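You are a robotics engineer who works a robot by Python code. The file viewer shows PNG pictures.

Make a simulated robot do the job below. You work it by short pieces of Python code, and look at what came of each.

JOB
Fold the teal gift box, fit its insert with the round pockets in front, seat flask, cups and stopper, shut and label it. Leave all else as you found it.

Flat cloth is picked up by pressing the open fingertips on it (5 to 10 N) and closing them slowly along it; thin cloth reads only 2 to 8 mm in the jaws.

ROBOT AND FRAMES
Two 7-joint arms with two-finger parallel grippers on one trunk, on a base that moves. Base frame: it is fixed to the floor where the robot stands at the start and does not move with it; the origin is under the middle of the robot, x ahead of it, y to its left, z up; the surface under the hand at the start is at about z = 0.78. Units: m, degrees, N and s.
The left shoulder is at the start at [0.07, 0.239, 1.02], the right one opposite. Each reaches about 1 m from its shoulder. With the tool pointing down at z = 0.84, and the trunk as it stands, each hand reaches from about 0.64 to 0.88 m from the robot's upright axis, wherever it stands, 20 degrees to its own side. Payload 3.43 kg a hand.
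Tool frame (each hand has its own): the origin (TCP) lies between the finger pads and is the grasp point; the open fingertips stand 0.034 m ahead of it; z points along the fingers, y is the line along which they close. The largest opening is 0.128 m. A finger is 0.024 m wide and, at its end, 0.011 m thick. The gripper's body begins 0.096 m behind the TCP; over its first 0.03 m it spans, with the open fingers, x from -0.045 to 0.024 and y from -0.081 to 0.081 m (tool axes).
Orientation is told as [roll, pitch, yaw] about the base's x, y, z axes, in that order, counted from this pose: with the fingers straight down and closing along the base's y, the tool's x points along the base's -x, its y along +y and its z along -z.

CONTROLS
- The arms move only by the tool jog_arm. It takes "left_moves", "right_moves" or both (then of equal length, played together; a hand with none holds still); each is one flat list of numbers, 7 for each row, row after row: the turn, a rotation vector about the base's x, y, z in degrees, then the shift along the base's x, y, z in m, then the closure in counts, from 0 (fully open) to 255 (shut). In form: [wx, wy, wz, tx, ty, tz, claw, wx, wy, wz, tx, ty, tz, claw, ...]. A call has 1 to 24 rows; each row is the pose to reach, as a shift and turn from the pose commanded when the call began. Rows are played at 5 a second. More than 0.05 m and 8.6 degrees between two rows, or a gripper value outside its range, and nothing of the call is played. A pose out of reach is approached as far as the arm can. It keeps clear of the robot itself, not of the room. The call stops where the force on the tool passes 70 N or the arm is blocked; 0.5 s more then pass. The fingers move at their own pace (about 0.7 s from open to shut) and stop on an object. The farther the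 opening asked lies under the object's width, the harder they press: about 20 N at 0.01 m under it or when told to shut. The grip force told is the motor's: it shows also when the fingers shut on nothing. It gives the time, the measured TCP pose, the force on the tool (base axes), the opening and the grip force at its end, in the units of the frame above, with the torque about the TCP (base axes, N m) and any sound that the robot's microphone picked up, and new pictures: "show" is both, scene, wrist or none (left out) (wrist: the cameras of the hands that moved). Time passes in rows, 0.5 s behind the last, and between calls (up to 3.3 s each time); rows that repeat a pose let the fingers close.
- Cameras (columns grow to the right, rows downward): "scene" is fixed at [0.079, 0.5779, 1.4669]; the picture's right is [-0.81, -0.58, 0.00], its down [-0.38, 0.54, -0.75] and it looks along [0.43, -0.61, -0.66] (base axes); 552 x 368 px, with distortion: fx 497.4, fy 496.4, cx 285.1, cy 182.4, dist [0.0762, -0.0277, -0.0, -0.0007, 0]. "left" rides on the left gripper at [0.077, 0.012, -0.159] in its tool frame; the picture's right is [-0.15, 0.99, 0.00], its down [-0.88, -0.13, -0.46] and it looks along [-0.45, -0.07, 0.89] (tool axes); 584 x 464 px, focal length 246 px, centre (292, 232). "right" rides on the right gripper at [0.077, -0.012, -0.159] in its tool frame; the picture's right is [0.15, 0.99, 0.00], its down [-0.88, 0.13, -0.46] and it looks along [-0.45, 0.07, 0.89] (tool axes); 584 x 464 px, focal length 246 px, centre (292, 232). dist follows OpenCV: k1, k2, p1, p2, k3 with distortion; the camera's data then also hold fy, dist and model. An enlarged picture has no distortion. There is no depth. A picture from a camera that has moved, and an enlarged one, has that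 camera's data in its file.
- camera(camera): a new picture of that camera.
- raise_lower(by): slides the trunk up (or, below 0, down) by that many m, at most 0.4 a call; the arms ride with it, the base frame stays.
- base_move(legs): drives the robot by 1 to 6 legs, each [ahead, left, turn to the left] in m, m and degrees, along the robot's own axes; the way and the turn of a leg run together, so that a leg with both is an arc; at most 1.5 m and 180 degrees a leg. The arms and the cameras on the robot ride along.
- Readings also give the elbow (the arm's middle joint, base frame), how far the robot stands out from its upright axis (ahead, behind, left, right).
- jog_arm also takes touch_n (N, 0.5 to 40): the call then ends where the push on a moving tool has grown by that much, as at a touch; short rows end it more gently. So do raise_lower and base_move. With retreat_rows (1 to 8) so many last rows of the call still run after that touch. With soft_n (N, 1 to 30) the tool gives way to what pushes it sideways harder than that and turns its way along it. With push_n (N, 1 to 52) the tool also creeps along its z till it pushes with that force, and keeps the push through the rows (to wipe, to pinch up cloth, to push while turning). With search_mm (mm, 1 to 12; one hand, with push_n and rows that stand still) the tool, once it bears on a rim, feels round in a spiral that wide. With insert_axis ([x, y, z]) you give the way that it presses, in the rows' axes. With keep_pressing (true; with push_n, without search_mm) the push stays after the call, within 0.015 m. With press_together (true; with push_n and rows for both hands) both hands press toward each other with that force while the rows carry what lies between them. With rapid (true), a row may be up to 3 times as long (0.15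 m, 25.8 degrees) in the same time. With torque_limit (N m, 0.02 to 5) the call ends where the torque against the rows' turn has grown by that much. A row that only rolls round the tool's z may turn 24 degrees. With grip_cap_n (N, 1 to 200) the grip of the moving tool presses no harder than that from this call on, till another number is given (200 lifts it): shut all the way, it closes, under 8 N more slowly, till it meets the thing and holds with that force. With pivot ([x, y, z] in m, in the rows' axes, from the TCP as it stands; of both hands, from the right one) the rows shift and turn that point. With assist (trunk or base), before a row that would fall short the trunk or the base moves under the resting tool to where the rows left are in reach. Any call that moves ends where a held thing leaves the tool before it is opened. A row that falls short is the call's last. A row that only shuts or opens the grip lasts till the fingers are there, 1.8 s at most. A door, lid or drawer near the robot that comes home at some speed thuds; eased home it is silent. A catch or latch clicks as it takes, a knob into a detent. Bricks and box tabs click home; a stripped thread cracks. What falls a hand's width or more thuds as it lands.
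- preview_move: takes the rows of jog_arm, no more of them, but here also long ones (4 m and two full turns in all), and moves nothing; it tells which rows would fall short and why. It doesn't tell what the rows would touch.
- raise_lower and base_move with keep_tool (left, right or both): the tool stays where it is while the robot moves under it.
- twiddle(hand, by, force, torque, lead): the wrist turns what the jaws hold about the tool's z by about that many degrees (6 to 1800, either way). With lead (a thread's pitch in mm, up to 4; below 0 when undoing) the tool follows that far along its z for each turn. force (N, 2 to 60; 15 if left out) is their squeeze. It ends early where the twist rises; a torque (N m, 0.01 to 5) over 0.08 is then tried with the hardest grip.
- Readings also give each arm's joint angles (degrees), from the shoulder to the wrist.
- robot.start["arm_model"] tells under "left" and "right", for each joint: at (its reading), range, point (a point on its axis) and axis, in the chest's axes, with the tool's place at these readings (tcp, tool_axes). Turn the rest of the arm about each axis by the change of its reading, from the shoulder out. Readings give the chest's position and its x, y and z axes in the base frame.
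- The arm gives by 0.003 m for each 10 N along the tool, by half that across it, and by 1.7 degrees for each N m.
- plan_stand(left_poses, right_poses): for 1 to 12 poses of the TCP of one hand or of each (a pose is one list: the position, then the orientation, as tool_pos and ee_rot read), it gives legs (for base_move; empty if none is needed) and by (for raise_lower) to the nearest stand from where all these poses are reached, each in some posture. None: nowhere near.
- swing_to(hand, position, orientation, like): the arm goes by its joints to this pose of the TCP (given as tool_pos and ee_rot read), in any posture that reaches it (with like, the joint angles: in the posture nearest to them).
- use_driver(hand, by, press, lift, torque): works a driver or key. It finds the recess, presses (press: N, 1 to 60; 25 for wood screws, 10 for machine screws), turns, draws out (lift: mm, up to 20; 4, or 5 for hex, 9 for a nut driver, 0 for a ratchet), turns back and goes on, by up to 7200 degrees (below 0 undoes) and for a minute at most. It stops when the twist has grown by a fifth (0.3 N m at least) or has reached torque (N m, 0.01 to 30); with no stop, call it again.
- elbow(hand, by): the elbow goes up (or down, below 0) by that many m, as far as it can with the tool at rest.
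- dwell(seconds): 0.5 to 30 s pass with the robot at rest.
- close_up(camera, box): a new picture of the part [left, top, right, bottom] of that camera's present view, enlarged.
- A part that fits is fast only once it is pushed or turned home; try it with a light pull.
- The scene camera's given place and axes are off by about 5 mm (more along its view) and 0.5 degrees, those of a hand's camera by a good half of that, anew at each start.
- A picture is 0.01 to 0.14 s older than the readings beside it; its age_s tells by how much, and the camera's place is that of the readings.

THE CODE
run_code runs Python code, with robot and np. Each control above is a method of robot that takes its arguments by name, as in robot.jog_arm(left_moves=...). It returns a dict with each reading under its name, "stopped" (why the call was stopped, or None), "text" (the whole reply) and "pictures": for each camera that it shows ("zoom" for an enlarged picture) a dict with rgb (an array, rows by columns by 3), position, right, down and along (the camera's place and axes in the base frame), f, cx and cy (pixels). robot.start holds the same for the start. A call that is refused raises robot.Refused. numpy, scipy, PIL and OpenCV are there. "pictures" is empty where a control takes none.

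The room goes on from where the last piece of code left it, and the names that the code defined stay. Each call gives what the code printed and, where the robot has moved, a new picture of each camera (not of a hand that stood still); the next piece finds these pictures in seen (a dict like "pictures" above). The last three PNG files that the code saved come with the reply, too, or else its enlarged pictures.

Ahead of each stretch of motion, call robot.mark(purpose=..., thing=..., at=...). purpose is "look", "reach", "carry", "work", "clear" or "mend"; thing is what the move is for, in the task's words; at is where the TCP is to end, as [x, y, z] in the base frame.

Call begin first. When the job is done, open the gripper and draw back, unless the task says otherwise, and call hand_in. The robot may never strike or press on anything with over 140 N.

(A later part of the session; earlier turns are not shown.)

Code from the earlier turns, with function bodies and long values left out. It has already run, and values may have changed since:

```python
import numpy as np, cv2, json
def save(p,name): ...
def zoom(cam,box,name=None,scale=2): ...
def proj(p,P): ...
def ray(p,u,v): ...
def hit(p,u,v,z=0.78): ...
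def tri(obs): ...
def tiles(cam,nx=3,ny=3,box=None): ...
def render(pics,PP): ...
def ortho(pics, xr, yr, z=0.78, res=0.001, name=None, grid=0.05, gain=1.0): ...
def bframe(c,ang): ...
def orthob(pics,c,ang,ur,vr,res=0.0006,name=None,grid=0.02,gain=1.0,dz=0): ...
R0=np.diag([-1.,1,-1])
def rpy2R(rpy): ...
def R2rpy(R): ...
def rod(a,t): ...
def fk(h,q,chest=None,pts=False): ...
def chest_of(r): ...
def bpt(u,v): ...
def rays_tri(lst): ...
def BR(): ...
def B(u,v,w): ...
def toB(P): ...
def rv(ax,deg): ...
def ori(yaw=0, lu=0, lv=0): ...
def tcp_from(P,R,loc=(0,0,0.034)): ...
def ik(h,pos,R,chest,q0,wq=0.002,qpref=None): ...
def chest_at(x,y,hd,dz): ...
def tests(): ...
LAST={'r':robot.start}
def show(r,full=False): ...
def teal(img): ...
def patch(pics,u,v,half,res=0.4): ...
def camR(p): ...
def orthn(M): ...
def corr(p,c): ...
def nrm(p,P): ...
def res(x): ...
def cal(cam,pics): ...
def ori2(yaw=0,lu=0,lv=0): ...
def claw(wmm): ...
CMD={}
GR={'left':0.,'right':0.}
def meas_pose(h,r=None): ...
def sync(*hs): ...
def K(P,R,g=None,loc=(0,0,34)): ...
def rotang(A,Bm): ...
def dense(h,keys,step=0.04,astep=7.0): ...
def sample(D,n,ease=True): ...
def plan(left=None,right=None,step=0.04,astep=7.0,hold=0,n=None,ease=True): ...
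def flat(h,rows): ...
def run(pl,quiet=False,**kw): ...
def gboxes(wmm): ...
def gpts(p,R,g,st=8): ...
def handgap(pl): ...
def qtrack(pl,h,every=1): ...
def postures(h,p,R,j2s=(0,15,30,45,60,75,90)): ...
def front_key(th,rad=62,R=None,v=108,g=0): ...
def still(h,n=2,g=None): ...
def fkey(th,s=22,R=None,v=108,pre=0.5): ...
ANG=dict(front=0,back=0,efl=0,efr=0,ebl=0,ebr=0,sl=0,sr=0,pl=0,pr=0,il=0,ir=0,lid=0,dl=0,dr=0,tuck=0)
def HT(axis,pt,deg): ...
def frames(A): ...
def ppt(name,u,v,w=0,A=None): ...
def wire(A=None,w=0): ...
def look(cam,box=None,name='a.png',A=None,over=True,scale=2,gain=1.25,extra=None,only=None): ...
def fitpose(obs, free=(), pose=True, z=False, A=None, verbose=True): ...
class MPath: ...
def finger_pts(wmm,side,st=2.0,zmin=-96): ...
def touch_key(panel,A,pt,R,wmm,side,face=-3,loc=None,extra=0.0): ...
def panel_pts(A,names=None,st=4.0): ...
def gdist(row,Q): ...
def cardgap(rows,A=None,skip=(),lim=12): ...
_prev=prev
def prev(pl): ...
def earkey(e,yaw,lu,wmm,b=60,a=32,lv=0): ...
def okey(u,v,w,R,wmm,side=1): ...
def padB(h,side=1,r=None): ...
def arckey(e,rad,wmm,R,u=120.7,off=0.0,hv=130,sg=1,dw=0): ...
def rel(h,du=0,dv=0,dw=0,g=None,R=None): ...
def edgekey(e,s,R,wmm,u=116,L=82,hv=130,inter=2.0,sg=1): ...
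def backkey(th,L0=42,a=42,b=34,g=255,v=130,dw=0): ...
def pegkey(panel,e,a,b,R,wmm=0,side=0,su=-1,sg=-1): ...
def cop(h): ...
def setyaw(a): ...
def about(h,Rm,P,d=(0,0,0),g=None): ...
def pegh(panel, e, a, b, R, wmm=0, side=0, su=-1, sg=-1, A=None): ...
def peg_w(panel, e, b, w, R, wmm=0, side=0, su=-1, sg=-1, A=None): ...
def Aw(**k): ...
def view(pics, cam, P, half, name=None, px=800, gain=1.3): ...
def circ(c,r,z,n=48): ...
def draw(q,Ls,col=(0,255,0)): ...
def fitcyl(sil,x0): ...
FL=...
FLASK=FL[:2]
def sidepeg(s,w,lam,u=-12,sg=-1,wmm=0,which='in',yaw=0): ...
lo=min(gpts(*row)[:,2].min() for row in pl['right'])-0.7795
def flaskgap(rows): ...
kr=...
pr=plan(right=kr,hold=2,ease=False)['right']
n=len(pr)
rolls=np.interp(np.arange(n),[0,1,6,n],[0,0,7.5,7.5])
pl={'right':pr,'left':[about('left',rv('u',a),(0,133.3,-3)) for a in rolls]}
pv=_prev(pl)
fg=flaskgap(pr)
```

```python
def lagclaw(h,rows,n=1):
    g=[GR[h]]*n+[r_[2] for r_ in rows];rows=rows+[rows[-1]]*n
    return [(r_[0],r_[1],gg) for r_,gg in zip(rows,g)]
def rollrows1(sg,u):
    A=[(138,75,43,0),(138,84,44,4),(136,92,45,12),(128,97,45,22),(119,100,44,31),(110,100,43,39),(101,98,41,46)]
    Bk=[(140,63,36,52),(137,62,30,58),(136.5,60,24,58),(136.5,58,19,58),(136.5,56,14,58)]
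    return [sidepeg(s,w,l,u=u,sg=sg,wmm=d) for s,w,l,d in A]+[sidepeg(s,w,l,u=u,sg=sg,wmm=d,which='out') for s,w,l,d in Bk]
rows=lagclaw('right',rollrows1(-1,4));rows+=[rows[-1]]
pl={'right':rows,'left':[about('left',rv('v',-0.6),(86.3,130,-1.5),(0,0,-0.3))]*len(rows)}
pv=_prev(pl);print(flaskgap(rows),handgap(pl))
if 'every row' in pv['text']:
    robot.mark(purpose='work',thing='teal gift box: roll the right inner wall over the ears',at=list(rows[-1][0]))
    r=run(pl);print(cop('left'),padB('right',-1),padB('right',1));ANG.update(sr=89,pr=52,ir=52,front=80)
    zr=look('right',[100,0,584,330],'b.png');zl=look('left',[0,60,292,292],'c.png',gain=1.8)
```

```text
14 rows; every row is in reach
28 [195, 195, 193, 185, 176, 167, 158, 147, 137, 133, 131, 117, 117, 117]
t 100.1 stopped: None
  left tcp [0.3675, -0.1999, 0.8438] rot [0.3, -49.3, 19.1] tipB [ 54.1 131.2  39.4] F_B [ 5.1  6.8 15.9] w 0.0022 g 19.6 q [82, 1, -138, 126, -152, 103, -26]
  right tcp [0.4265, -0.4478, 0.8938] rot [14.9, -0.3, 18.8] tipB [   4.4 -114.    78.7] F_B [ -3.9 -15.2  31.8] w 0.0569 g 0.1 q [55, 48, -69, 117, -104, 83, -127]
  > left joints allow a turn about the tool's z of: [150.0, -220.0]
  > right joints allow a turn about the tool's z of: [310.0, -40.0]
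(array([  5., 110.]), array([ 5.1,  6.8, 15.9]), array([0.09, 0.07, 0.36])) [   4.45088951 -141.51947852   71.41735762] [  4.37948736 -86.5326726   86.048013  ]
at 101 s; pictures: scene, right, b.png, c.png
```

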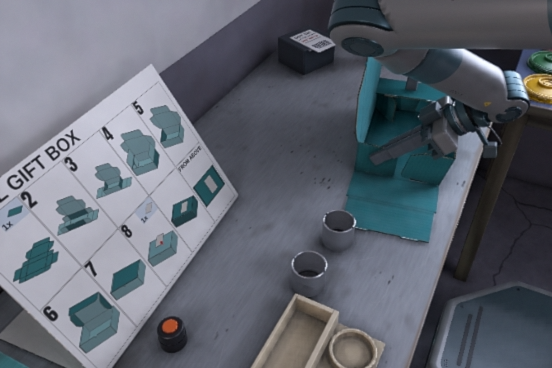

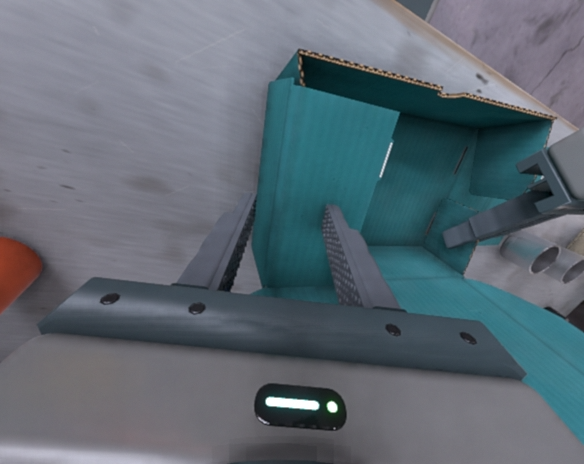

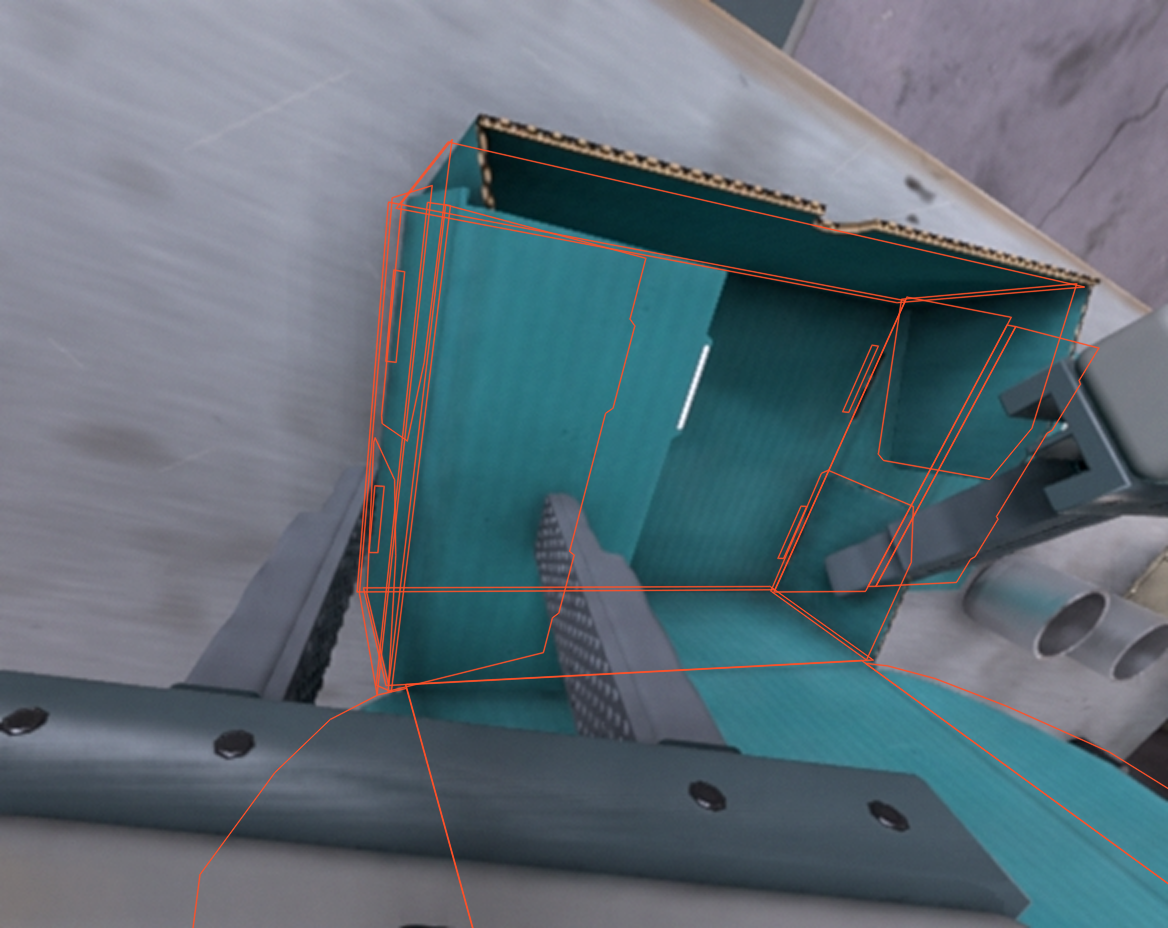

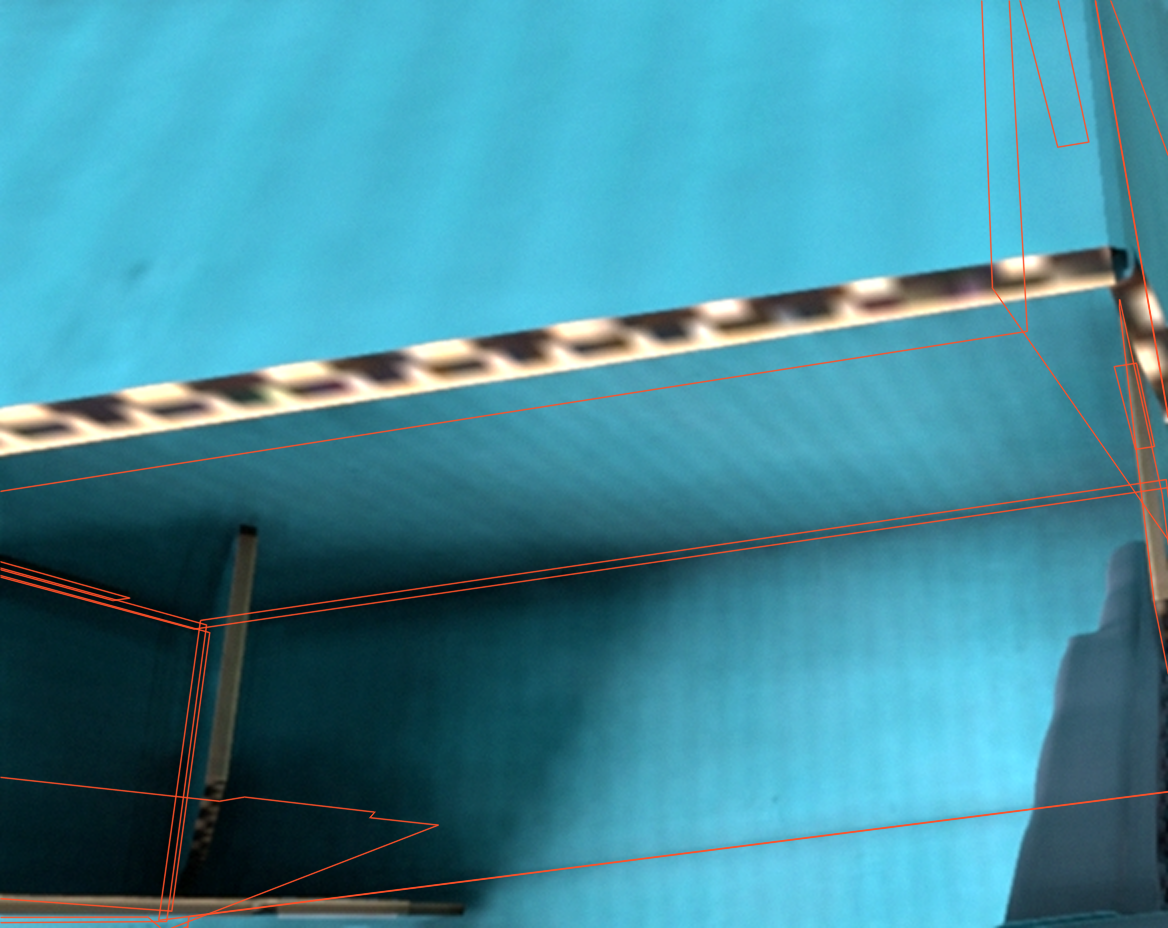

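```python
A=Aw(sr=90,pr=44,ir=44,front=74)
fitpose([(zr,480,121,'front',-164.6,-130),(zr,822,214,'front',-164.6,-10.5),(zr,727,269,'ir',-81,-294,-3),(zr,467,189,'sr',-88,-211.5,-3),(zr,706,345,'ir',-59,-296.5,-3),(zr,680,430,'ir',-32,-296.5,-3),(zr,903,300,'floor',-85,128.5),(zr,775,592,'floor',85,128.5)],free=['front','sr','pr','ir'],A=A)
for k in ('ebr','efr'):
    su=1 if k=='ebr' else -1;A=Aw(**{k:120});keep=dict(ANG)
    fitpose([(zl,247,530,k,su*92,-212,-1.5),(zl,215,788,k,su*147,-212,-1.5)],free=[k],pose=False,A=A);print(k,A[k]);ANG.update(keep)
print(r['right_wrist_torque'],np.array(r['right_wrist_torque'])@BR())
zl=look('left',[0,130,200,290],'c.png',gain=2.5);zr=look('right',[230,30,400,165],'b.png',gain=1.5);zs=look('scene',[360,55,450,115],'a.png',gain=1.6)
```

```text
box [ 0.3811 -0.3277  0.7822] 18.38 {'front': np.float64(76.8), 'sr': np.float64(93.8), 'pr': np.float64(3.4), 'ir': np.float64(77.8)} res mm [-1.8  0.7  0.3 -0.9 -0.4 -0.7  0.  -0.2  0.5  0.1  0.  -0.2  1.1  3.
  0.2 -1.8]
box [ 0.3811 -0.3277  0.7822] 18.38 {'ebr': np.float64(140.5)} res mm [ 0.2 -0.6 -0.1 -0.6]
ebr 120
box [ 0.3811 -0.3277  0.7822] 18.38 {'efr': np.float64(133.5)} res mm [-70.7 -10.6 -84.7   3.5]
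efr 120
[0.66, 0.43, 0.15] [0.76190743 0.19999267 0.15      ]
at 101 s; pictures: c.png, b.png, a.png
```

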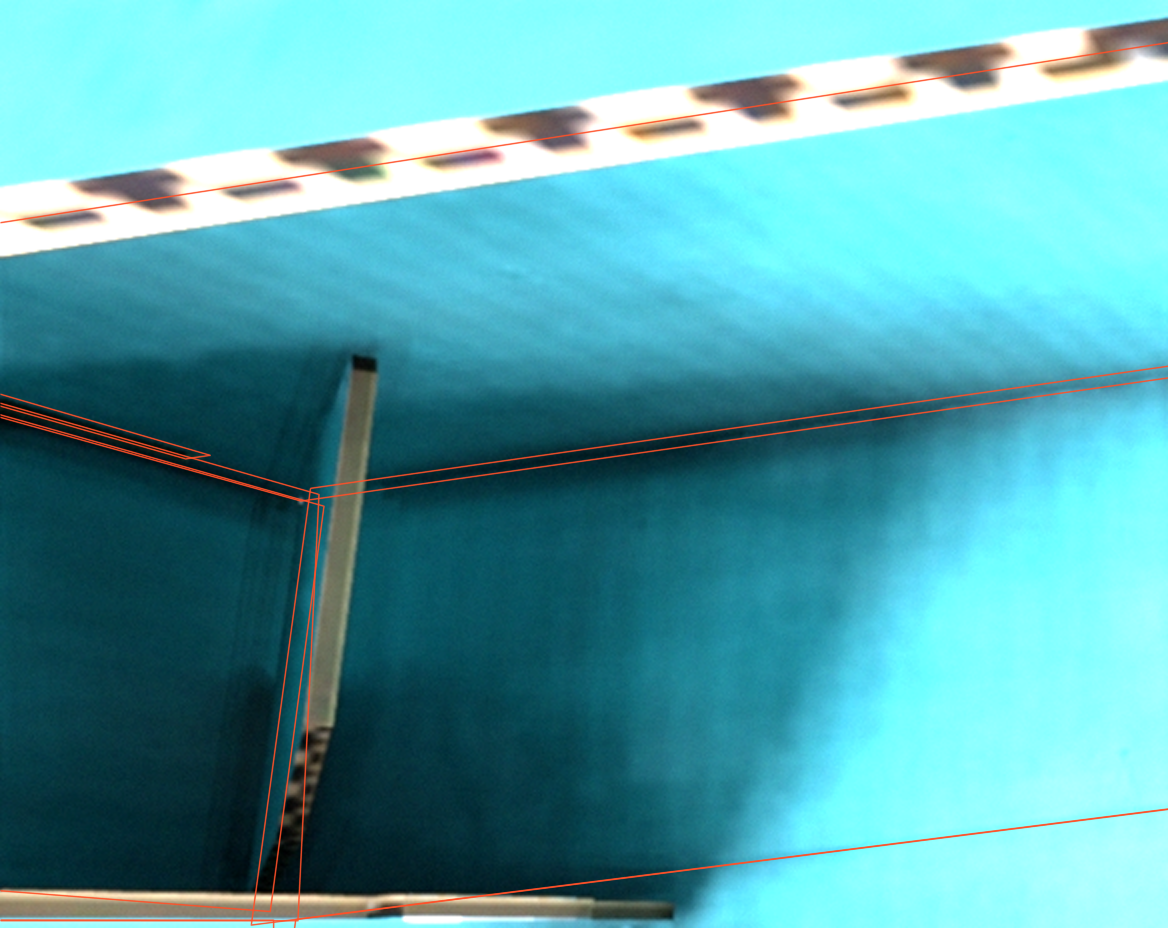

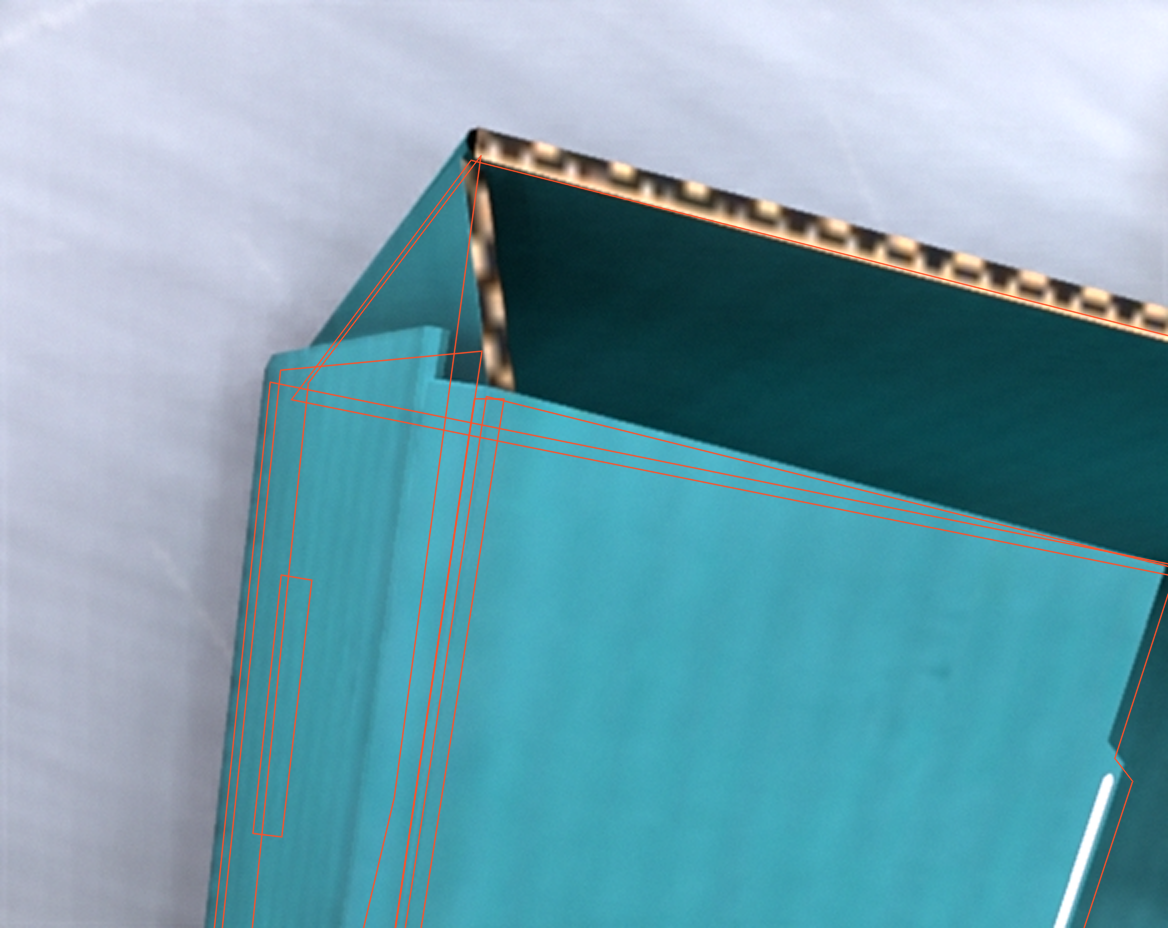

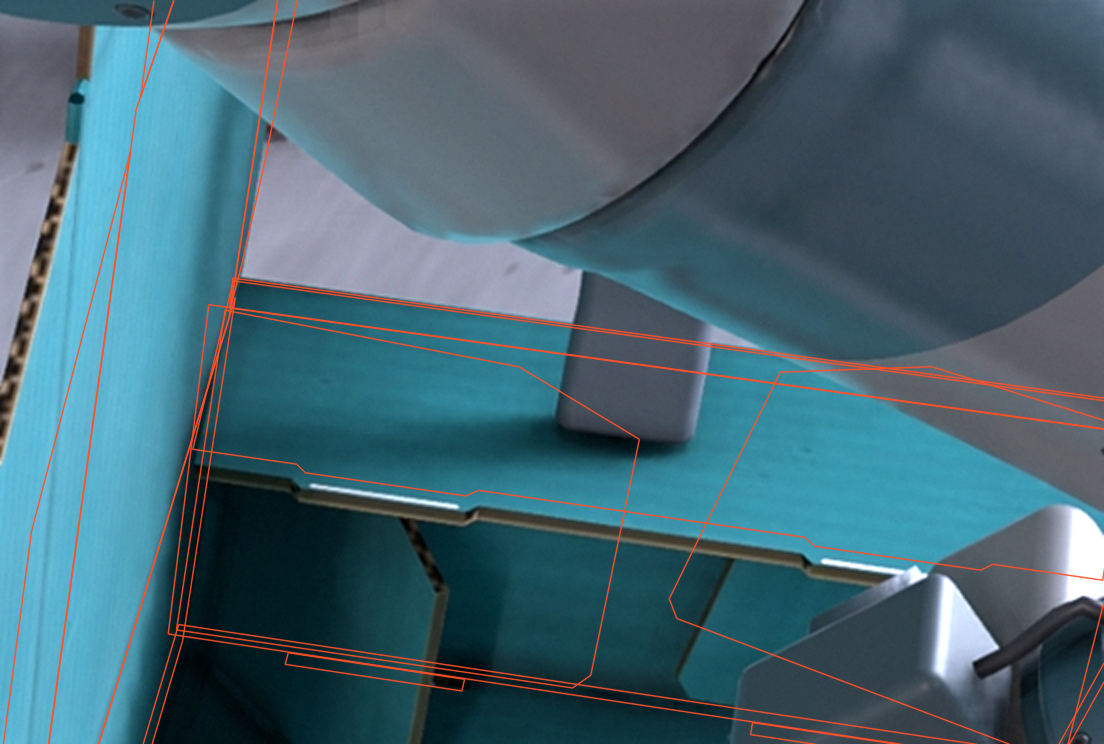

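```python
ANG.update(ebr=140,efr=112)
def loc_pt(h,loc,meas=True):
    p,R=meas_pose(h) if meas else CMD[h];return toB(p+R@np.array(loc)/1000.)
Pin=padB('right',1);print('inner pad edge',Pin,'cmd',loc_pt('right',(0,29,34),False))
def diag(P,psi,lam,d,which='in',sg=-1):
    # yaw psi about the upright, lean lam toward the outer finger; P is the middle of that pad's tip edge
    R=BR()@rv('w',psi)@rv('u',-sg*lam)@R0
    return K(B(*P),R,claw(d),loc=(0,(-sg if which=='in' else sg)*d/2,34))
tgt=Pin+[0,-2.5,-1.5]
rows=[diag(Pin+[0,3,-9],0,14,58),diag(Pin+[0,0,-4],0,14,62),diag(tgt,0,14,68),diag(tgt,0,14,68),diag(tgt,0,14,68)]
robot.mark(purpose='mend',thing='teal gift box: ease the blocked inner wall',at=list(rows[-1][0]))
r=run({'right':rows});print(cop('left'),padB('right',1))
zr=look('right',[130,0,584,330],'b.png');zl=look('left',[0,130,200,290],'c.png',gain=2.2)
```

```text
inner pad edge [  5.10460364 -92.02826706  86.048013  ] cmd [  4.67795884 -85.72145543  70.03146994]
t 102.2 stopped: None
  left tcp [0.3674, -0.1997, 0.8437] rot [0.3, -49.4, 18.9] tipB [ 53.2 126.2  39.4] F_B [ 2.3  5.4 13. ] w 0.0022 g 19.5 q [82, 1, -138, 126, -152, 103, -26]
  right tcp [0.4283, -0.4545, 0.8955] rot [14.2, -0.2, 18.5] tipB [   4.9 -126.8   80.3] F_B [-0.2  1.9  3. ] w 0.0686 g 0.8 q [56, 50, -70, 118, -104, 83, -127]
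  > right joints allow a turn about the tool's z of: [310.0, -40.0]
(array([ 13., 105.]), array([ 2.3,  5.4, 13. ]), array([0.07, 0.04, 0.33])) [  4.83069345 -93.59746633  88.7420726 ]
at 102 s; pictures: scene, right, b.png, c.png
```

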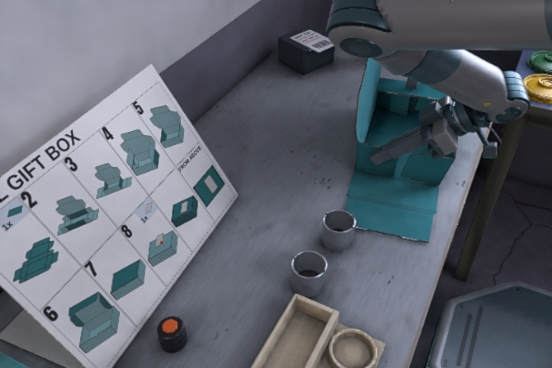

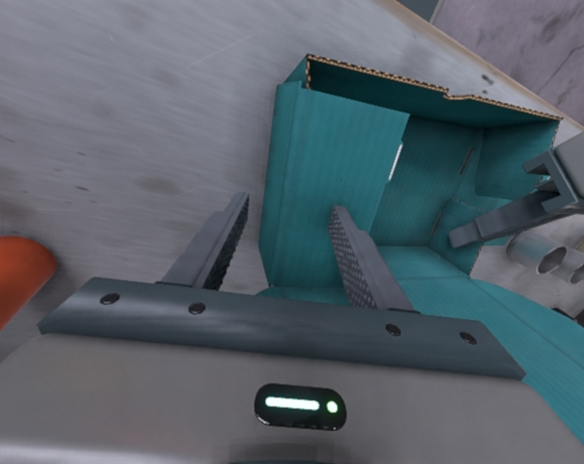

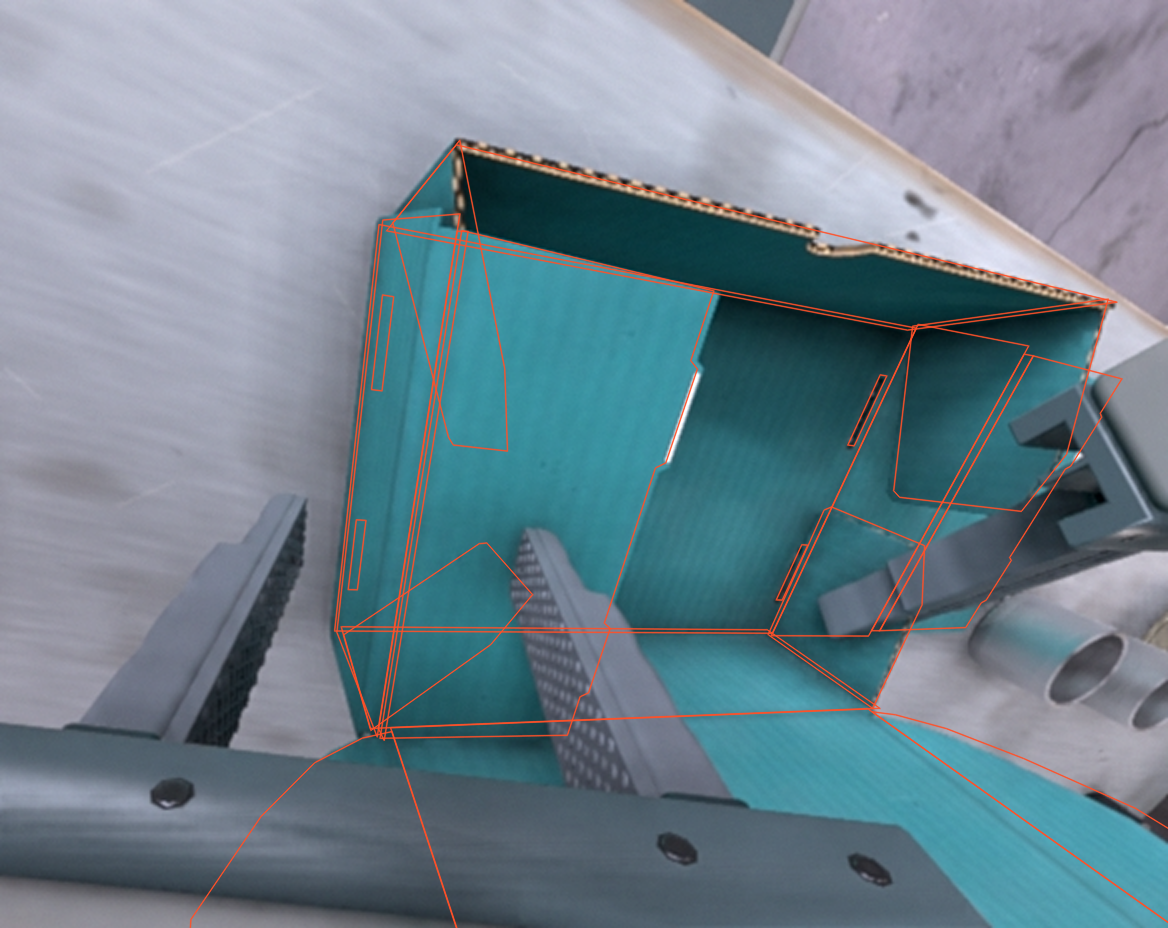

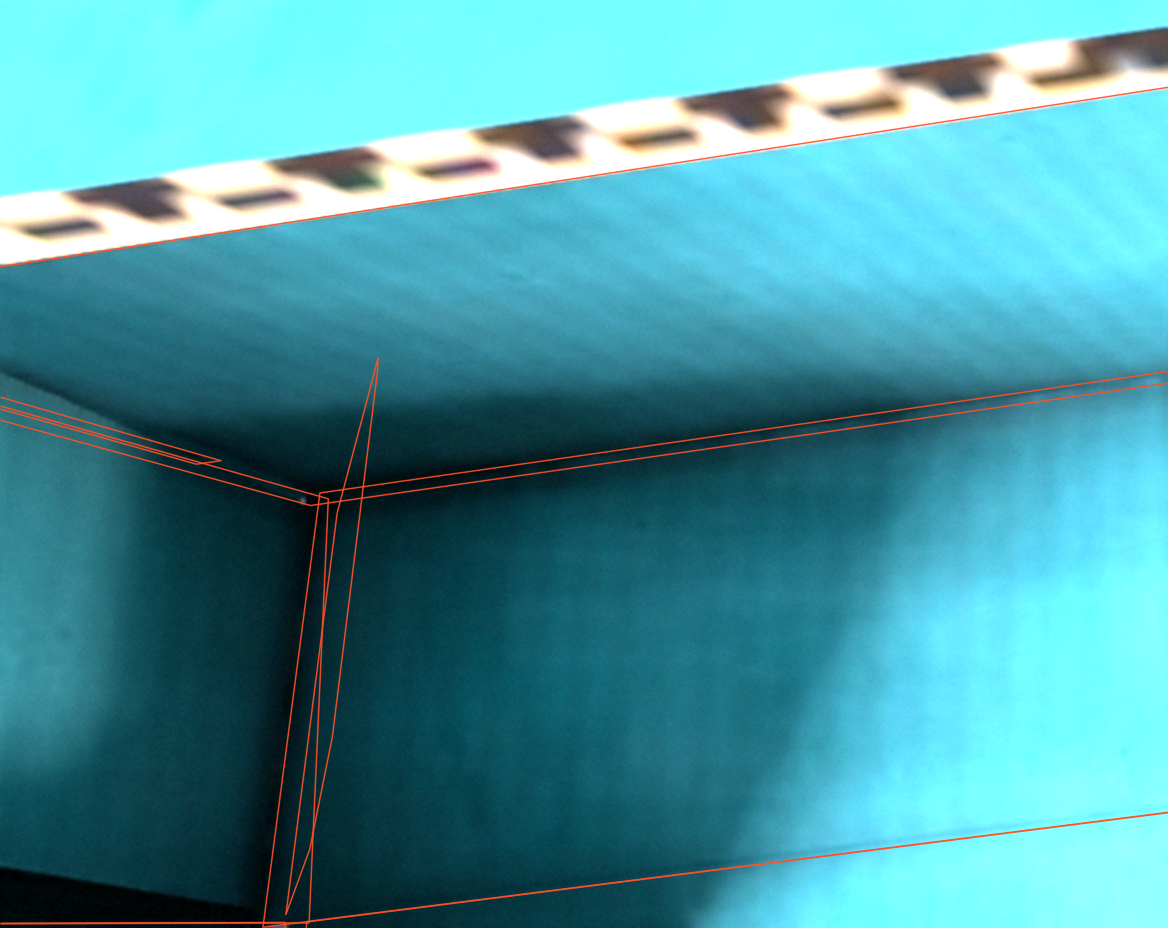

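```python
ANG.update(ebr=97,sr=90.5,pr=38,ir=44,front=77)
ps=[-5,-12,-20,-28,-36,-44,-52,-59,-65,-69,-69];ds=[76,86,96,106,116,124,128,128,128,128,128]
rows=[diag(tgt+[0,0,0.4],p_,14,d) for p_,d in zip(ps,ds)]
pl={'right':lagclaw('right',rows)};pv=_prev(pl);print(flaskgap(pl['right']),handgap(pl));cardgap(pl['right'],skip=('ir',),lim=8)
if 'every row' in pv['text']:
    robot.mark(purpose='work',thing='teal gift box: bring a finger to the front right corner',at=list(rows[-1][0]))
    r=run(pl);print(cop('left'),padB('right',1),padB('right',-1))
    zr=look('right',[130,0,484,300],'b.png')
```

```text
12 rows; every row is in reach
111 [136, 136, 134, 133, 132, 130, 126, 113, 101, 94, 94, 94]
t 104.7 stopped: None
  left tcp [0.3674, -0.2004, 0.8436] rot [0.2, -49.1, 18.9] tipB [ 52.8 125.5  39.1] F_B [ 1.6  4.8 13.9] w 0.0022 g 20.4 q [82, 1, -138, 126, -152, 103, -26]
  right tcp [0.3618, -0.4616, 0.8882] rot [14.3, -0.2, -50.8] tipB [ -52.6 -118.1   73. ] F_B [-0.9 -1.8  2.6] w 0.1278 g 0.0 q [43, 50, -65, 138, -130, 93, -43]
  > right joints allow a turn about the tool's z of: [230.0, -140.0]
(array([ 16., 107.]), array([ 1.6,  4.8, 13.9]), array([0.04, 0.05, 0.26])) [  5.23361986 -96.02174672  88.82582822] [-110.47864416 -140.14749688   57.25954671]
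at 105 s; pictures: scene, right, b.png
```

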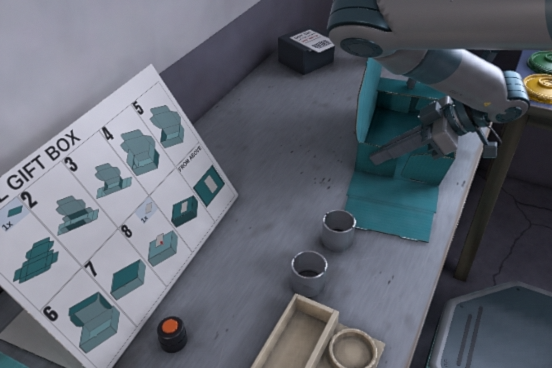

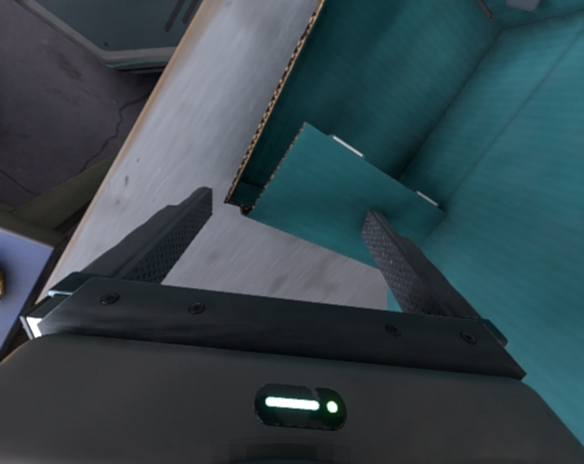

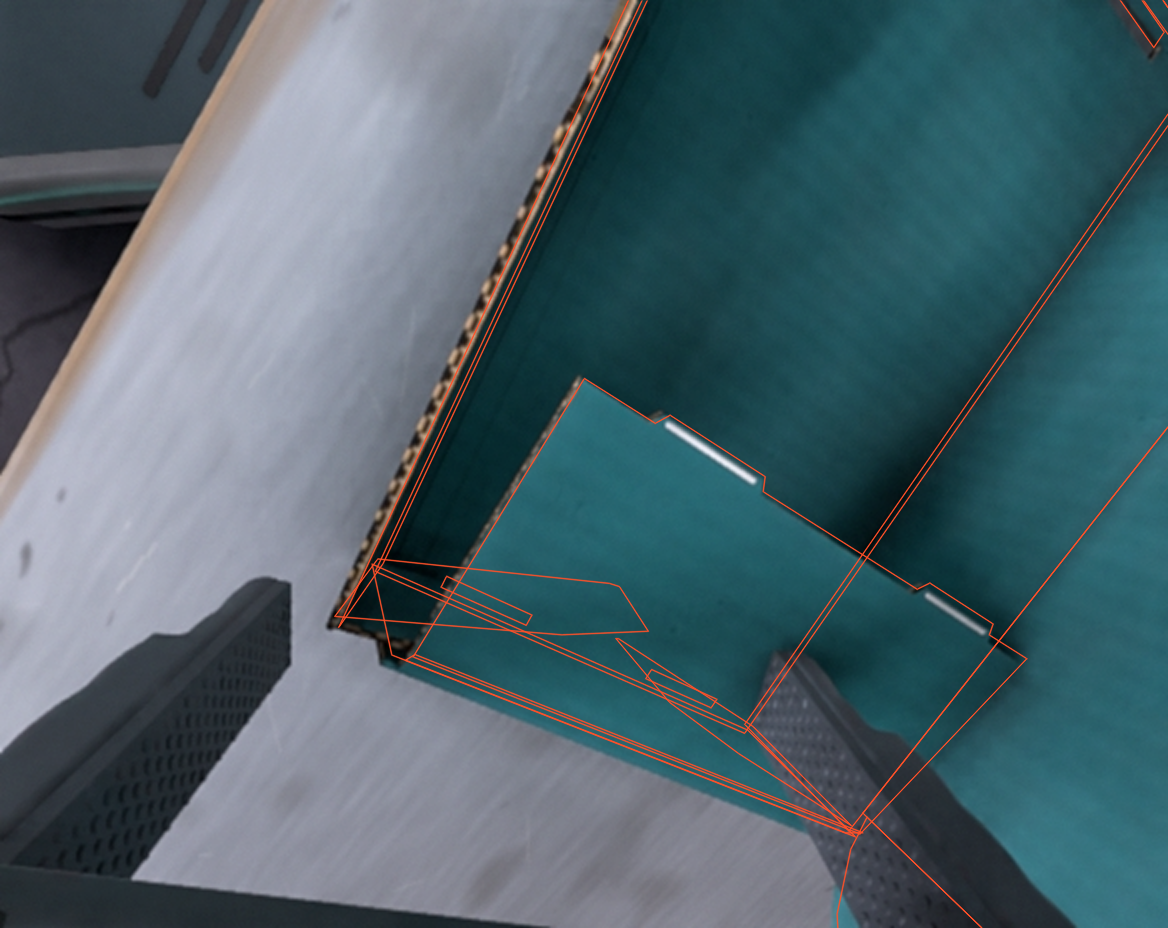

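```python
O=np.array([-89.3,-134.0])
def dout(psi,lam,d,w,O_=None,sg=-1):
    O_=O if O_ is None else O_
    return diag(np.array([O_[0],O_[1],w]),psi,lam,d,'out',sg)
rows=[diag(tgt+[0,0,0.4],-69,14,d) for d in (121,114,109,105)]+[dout(-66,11,101,58),dout(-62,9,98,58),dout(-58,7,95,57)]
rows=lagclaw('right',rows);rows+=[rows[-1]]
robot.mark(purpose='work',thing='teal gift box: front wall upright, right inner wall down',at=list(rows[-1][0]))
r=run({'right':rows});print(cop('left'),padB('right',1),padB('right',-1));ANG.update(front=88,efr=90,pr=55,ir=55,sr=90)
zr=look('right',[130,0,484,300],'b.png');zs=look('scene',[360,55,460,155],'a.png',gain=1.6)
```

```text
t 106.7 stopped: None
  left tcp [0.3664, -0.2008, 0.8436] rot [0.2, -49.1, 18.9] tipB [ 51.8 125.4  39.1] F_B [ 2.2  3.9 14.9] w 0.0022 g 19.5 q [83, 1, -138, 126, -152, 103, -26]
  right tcp [0.3657, -0.4518, 0.882] rot [6.7, -0.2, -39.6] tipB [ -50.3 -110.9   66. ] F_B [-0.5 -1.9  6.2] w 0.0957 g 2.0 q [48, 46, -67, 133, -122, 96, -54]
  > right joints allow a turn about the tool's z of: [240.0, -130.0]
(array([ 10., 113.]), array([ 2.2,  3.9, 14.9]), array([0.05, 0.1 , 0.24])) [-10.01480233 -85.67219422  71.60408601] [ -90.57795605 -136.10436508   60.43876449]
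at 107 s; pictures: scene, right, b.png, a.png
```

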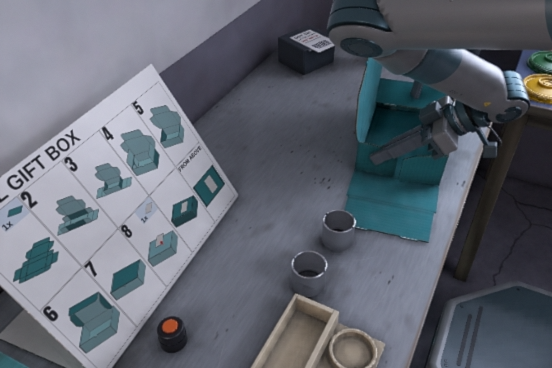

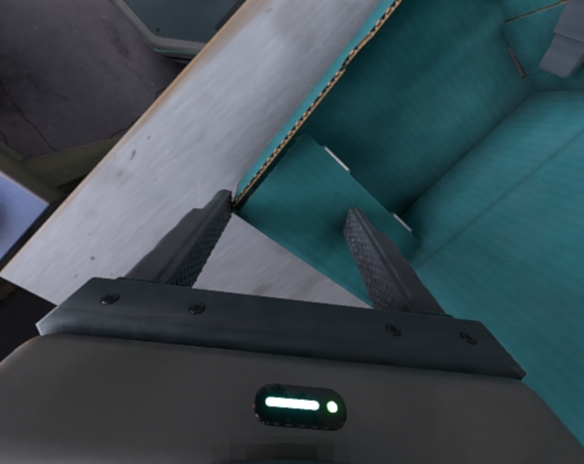

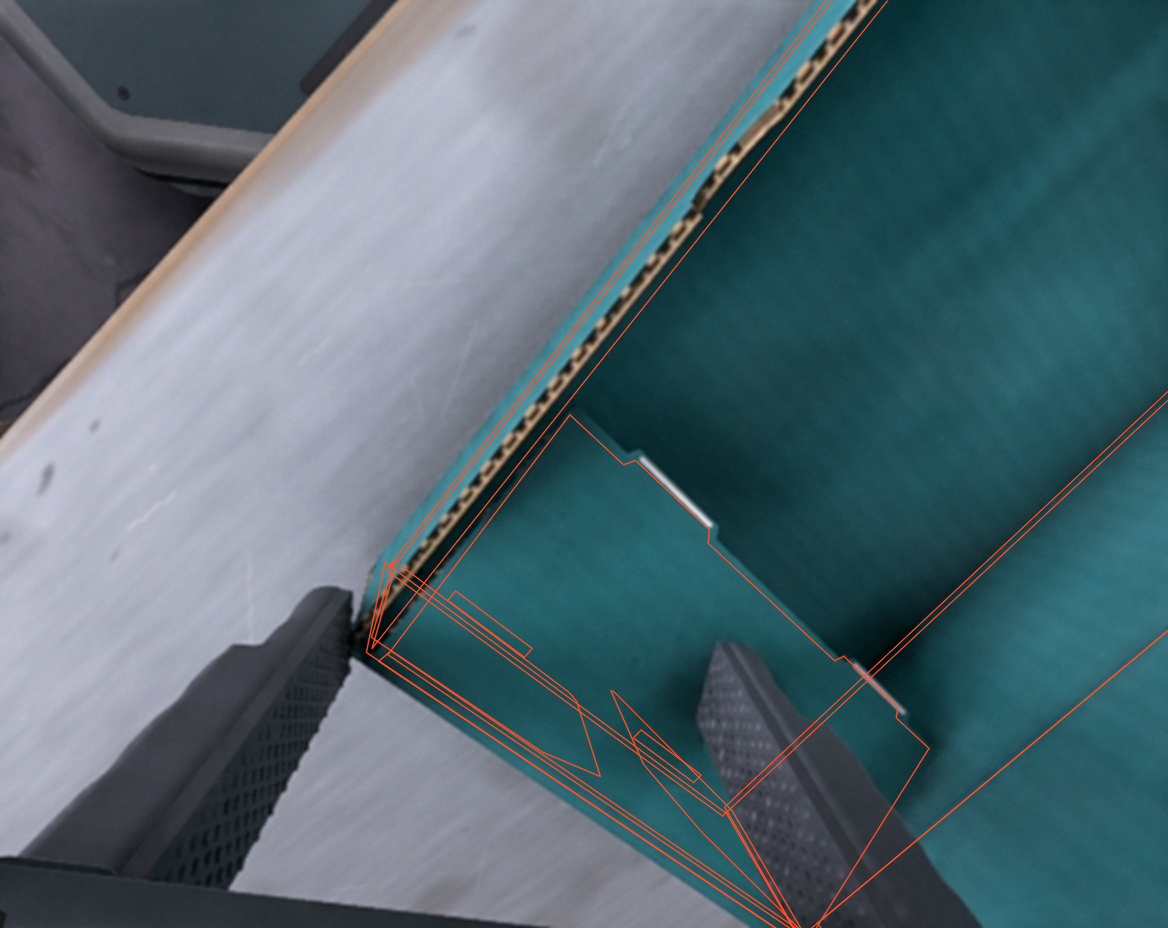

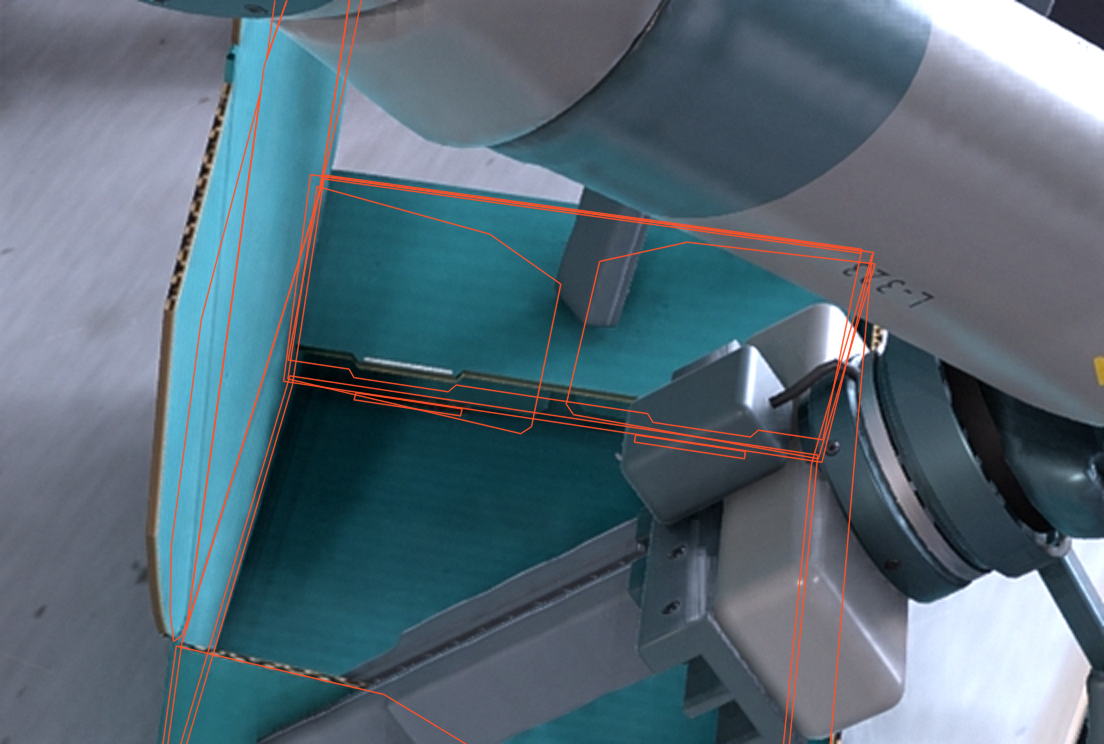

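```python
import inspect
z=look('right',None,'a.png',over=False,scale=1.5)
z=look('scene',[200,60,440,220],'b.png',over=False,scale=2)
z=look('left',None,'c.png',over=False,scale=1.5)
show(LAST['r'])
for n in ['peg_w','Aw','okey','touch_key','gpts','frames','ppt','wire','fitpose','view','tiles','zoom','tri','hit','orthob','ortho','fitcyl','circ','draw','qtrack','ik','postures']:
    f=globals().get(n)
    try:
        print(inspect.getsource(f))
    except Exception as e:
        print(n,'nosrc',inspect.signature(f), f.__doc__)
```

```text
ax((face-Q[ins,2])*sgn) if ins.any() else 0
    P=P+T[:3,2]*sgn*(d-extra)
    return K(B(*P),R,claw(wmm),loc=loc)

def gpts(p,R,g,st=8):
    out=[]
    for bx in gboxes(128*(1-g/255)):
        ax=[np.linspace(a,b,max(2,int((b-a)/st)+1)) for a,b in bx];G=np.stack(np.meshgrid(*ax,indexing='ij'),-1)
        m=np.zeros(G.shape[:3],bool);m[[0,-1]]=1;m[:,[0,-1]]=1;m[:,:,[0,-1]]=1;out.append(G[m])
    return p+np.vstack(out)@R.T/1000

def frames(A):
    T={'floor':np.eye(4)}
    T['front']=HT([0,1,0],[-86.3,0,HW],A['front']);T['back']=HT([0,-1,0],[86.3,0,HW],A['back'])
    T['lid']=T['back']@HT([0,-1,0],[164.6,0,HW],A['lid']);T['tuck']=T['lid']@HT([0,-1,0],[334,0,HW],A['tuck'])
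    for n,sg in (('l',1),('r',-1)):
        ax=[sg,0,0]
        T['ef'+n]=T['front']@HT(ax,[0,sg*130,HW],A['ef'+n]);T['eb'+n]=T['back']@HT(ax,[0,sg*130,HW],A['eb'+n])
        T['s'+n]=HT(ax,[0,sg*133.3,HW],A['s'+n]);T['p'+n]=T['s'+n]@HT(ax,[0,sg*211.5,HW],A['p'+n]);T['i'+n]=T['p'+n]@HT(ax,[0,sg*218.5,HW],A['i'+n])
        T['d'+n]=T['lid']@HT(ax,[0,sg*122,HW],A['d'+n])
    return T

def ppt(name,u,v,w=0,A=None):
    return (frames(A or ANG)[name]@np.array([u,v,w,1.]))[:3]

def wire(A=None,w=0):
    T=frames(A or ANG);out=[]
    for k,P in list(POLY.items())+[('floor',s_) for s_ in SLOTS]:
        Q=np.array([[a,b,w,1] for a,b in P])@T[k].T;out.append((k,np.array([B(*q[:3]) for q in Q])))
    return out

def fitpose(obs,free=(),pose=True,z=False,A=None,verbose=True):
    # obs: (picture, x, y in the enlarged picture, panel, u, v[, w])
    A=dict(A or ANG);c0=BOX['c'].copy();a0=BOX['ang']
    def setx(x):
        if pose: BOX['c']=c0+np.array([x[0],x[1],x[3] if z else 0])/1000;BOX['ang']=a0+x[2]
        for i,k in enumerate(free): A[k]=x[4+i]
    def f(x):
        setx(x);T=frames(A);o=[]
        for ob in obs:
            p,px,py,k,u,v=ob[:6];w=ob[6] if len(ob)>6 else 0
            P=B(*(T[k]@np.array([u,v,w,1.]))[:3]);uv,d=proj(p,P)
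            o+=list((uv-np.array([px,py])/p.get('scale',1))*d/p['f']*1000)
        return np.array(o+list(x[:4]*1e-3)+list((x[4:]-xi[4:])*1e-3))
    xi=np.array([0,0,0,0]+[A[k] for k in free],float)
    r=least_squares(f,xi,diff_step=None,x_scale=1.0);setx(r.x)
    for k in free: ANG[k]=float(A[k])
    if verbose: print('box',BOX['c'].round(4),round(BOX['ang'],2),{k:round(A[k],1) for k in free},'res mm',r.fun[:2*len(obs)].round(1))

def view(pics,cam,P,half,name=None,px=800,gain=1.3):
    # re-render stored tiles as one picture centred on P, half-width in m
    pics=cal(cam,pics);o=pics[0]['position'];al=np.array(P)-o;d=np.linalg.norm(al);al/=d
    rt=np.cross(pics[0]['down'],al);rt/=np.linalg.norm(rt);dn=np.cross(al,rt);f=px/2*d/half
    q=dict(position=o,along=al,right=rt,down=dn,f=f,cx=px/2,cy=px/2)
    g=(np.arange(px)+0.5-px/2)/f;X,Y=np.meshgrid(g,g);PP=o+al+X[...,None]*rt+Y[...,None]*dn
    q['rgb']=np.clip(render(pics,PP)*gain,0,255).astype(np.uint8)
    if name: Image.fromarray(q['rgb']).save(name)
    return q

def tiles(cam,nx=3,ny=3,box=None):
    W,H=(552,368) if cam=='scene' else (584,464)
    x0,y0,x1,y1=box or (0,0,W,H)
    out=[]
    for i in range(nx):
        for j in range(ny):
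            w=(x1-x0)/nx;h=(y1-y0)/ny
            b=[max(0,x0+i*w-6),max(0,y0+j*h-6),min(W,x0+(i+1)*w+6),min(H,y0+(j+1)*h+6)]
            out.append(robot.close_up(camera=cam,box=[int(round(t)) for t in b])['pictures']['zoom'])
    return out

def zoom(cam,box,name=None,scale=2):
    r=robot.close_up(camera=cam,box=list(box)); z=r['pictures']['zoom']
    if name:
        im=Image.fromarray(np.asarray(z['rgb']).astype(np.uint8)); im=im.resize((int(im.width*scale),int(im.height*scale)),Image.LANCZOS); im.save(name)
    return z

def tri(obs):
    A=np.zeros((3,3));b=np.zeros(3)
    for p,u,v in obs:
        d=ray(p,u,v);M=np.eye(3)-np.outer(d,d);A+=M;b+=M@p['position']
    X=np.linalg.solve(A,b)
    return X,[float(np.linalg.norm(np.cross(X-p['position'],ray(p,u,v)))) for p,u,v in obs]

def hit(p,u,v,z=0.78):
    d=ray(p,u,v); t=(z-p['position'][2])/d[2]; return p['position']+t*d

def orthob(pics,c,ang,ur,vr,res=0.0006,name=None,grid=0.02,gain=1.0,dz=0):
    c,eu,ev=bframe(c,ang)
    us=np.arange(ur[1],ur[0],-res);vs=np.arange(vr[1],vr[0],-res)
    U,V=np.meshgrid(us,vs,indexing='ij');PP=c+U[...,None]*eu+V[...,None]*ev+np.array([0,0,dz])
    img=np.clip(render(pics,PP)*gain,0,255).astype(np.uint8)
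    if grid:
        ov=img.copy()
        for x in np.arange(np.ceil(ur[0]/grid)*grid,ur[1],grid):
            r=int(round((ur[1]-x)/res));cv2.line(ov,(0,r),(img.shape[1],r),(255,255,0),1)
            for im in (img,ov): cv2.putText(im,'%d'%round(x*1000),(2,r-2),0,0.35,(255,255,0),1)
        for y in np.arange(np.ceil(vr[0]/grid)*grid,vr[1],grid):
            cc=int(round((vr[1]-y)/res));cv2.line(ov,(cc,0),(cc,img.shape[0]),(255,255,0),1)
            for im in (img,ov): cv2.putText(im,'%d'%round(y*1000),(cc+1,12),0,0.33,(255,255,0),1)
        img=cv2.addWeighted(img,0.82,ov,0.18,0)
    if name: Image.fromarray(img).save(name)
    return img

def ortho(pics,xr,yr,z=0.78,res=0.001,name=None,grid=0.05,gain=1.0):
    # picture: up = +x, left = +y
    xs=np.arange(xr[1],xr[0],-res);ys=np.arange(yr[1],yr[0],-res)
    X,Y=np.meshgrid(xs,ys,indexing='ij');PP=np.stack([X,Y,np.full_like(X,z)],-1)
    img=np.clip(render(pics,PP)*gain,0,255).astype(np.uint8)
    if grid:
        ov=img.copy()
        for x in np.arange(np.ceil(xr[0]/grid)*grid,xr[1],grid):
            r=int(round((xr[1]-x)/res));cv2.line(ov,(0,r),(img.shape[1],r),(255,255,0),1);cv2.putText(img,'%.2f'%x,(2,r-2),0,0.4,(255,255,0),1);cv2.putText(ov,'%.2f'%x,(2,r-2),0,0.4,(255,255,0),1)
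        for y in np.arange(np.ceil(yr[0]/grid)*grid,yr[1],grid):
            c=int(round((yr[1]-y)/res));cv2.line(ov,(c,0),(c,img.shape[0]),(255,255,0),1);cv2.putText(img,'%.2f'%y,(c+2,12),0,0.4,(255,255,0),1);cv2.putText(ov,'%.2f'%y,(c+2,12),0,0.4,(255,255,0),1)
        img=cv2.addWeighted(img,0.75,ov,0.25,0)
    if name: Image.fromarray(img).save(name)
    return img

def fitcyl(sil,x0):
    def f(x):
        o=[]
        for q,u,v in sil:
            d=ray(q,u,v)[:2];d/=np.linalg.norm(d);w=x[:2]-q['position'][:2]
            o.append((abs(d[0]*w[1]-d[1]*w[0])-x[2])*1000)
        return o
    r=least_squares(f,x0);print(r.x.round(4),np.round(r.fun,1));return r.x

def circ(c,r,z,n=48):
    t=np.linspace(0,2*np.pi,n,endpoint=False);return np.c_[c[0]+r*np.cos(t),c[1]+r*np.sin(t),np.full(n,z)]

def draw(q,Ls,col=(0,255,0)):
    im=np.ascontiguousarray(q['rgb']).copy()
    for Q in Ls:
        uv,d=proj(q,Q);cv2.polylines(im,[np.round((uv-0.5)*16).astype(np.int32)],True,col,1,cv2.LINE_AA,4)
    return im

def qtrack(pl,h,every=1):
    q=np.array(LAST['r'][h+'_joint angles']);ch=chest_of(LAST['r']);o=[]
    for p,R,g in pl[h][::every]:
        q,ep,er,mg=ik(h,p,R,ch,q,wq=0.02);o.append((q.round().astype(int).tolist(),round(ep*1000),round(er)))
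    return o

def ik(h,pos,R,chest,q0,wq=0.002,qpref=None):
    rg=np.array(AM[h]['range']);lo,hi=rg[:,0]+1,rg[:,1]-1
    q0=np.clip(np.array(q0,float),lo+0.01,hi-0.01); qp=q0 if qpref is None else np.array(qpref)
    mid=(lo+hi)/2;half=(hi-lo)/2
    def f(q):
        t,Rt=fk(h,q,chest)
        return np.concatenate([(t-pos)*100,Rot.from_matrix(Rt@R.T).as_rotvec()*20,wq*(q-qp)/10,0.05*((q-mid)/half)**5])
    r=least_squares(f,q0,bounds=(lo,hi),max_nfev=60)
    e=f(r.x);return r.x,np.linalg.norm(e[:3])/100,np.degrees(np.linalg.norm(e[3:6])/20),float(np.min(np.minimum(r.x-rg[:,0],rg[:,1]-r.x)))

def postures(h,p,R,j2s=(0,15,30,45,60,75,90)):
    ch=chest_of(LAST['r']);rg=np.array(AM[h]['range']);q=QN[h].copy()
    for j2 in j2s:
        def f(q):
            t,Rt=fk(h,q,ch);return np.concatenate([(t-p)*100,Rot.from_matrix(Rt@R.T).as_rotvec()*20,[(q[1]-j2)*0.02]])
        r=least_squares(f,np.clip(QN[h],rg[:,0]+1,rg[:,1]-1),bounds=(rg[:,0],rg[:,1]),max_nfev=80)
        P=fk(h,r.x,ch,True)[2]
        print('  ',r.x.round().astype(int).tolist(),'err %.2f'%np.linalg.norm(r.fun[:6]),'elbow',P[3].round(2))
at 107 s; pictures: a.png, b.png, c.png
```

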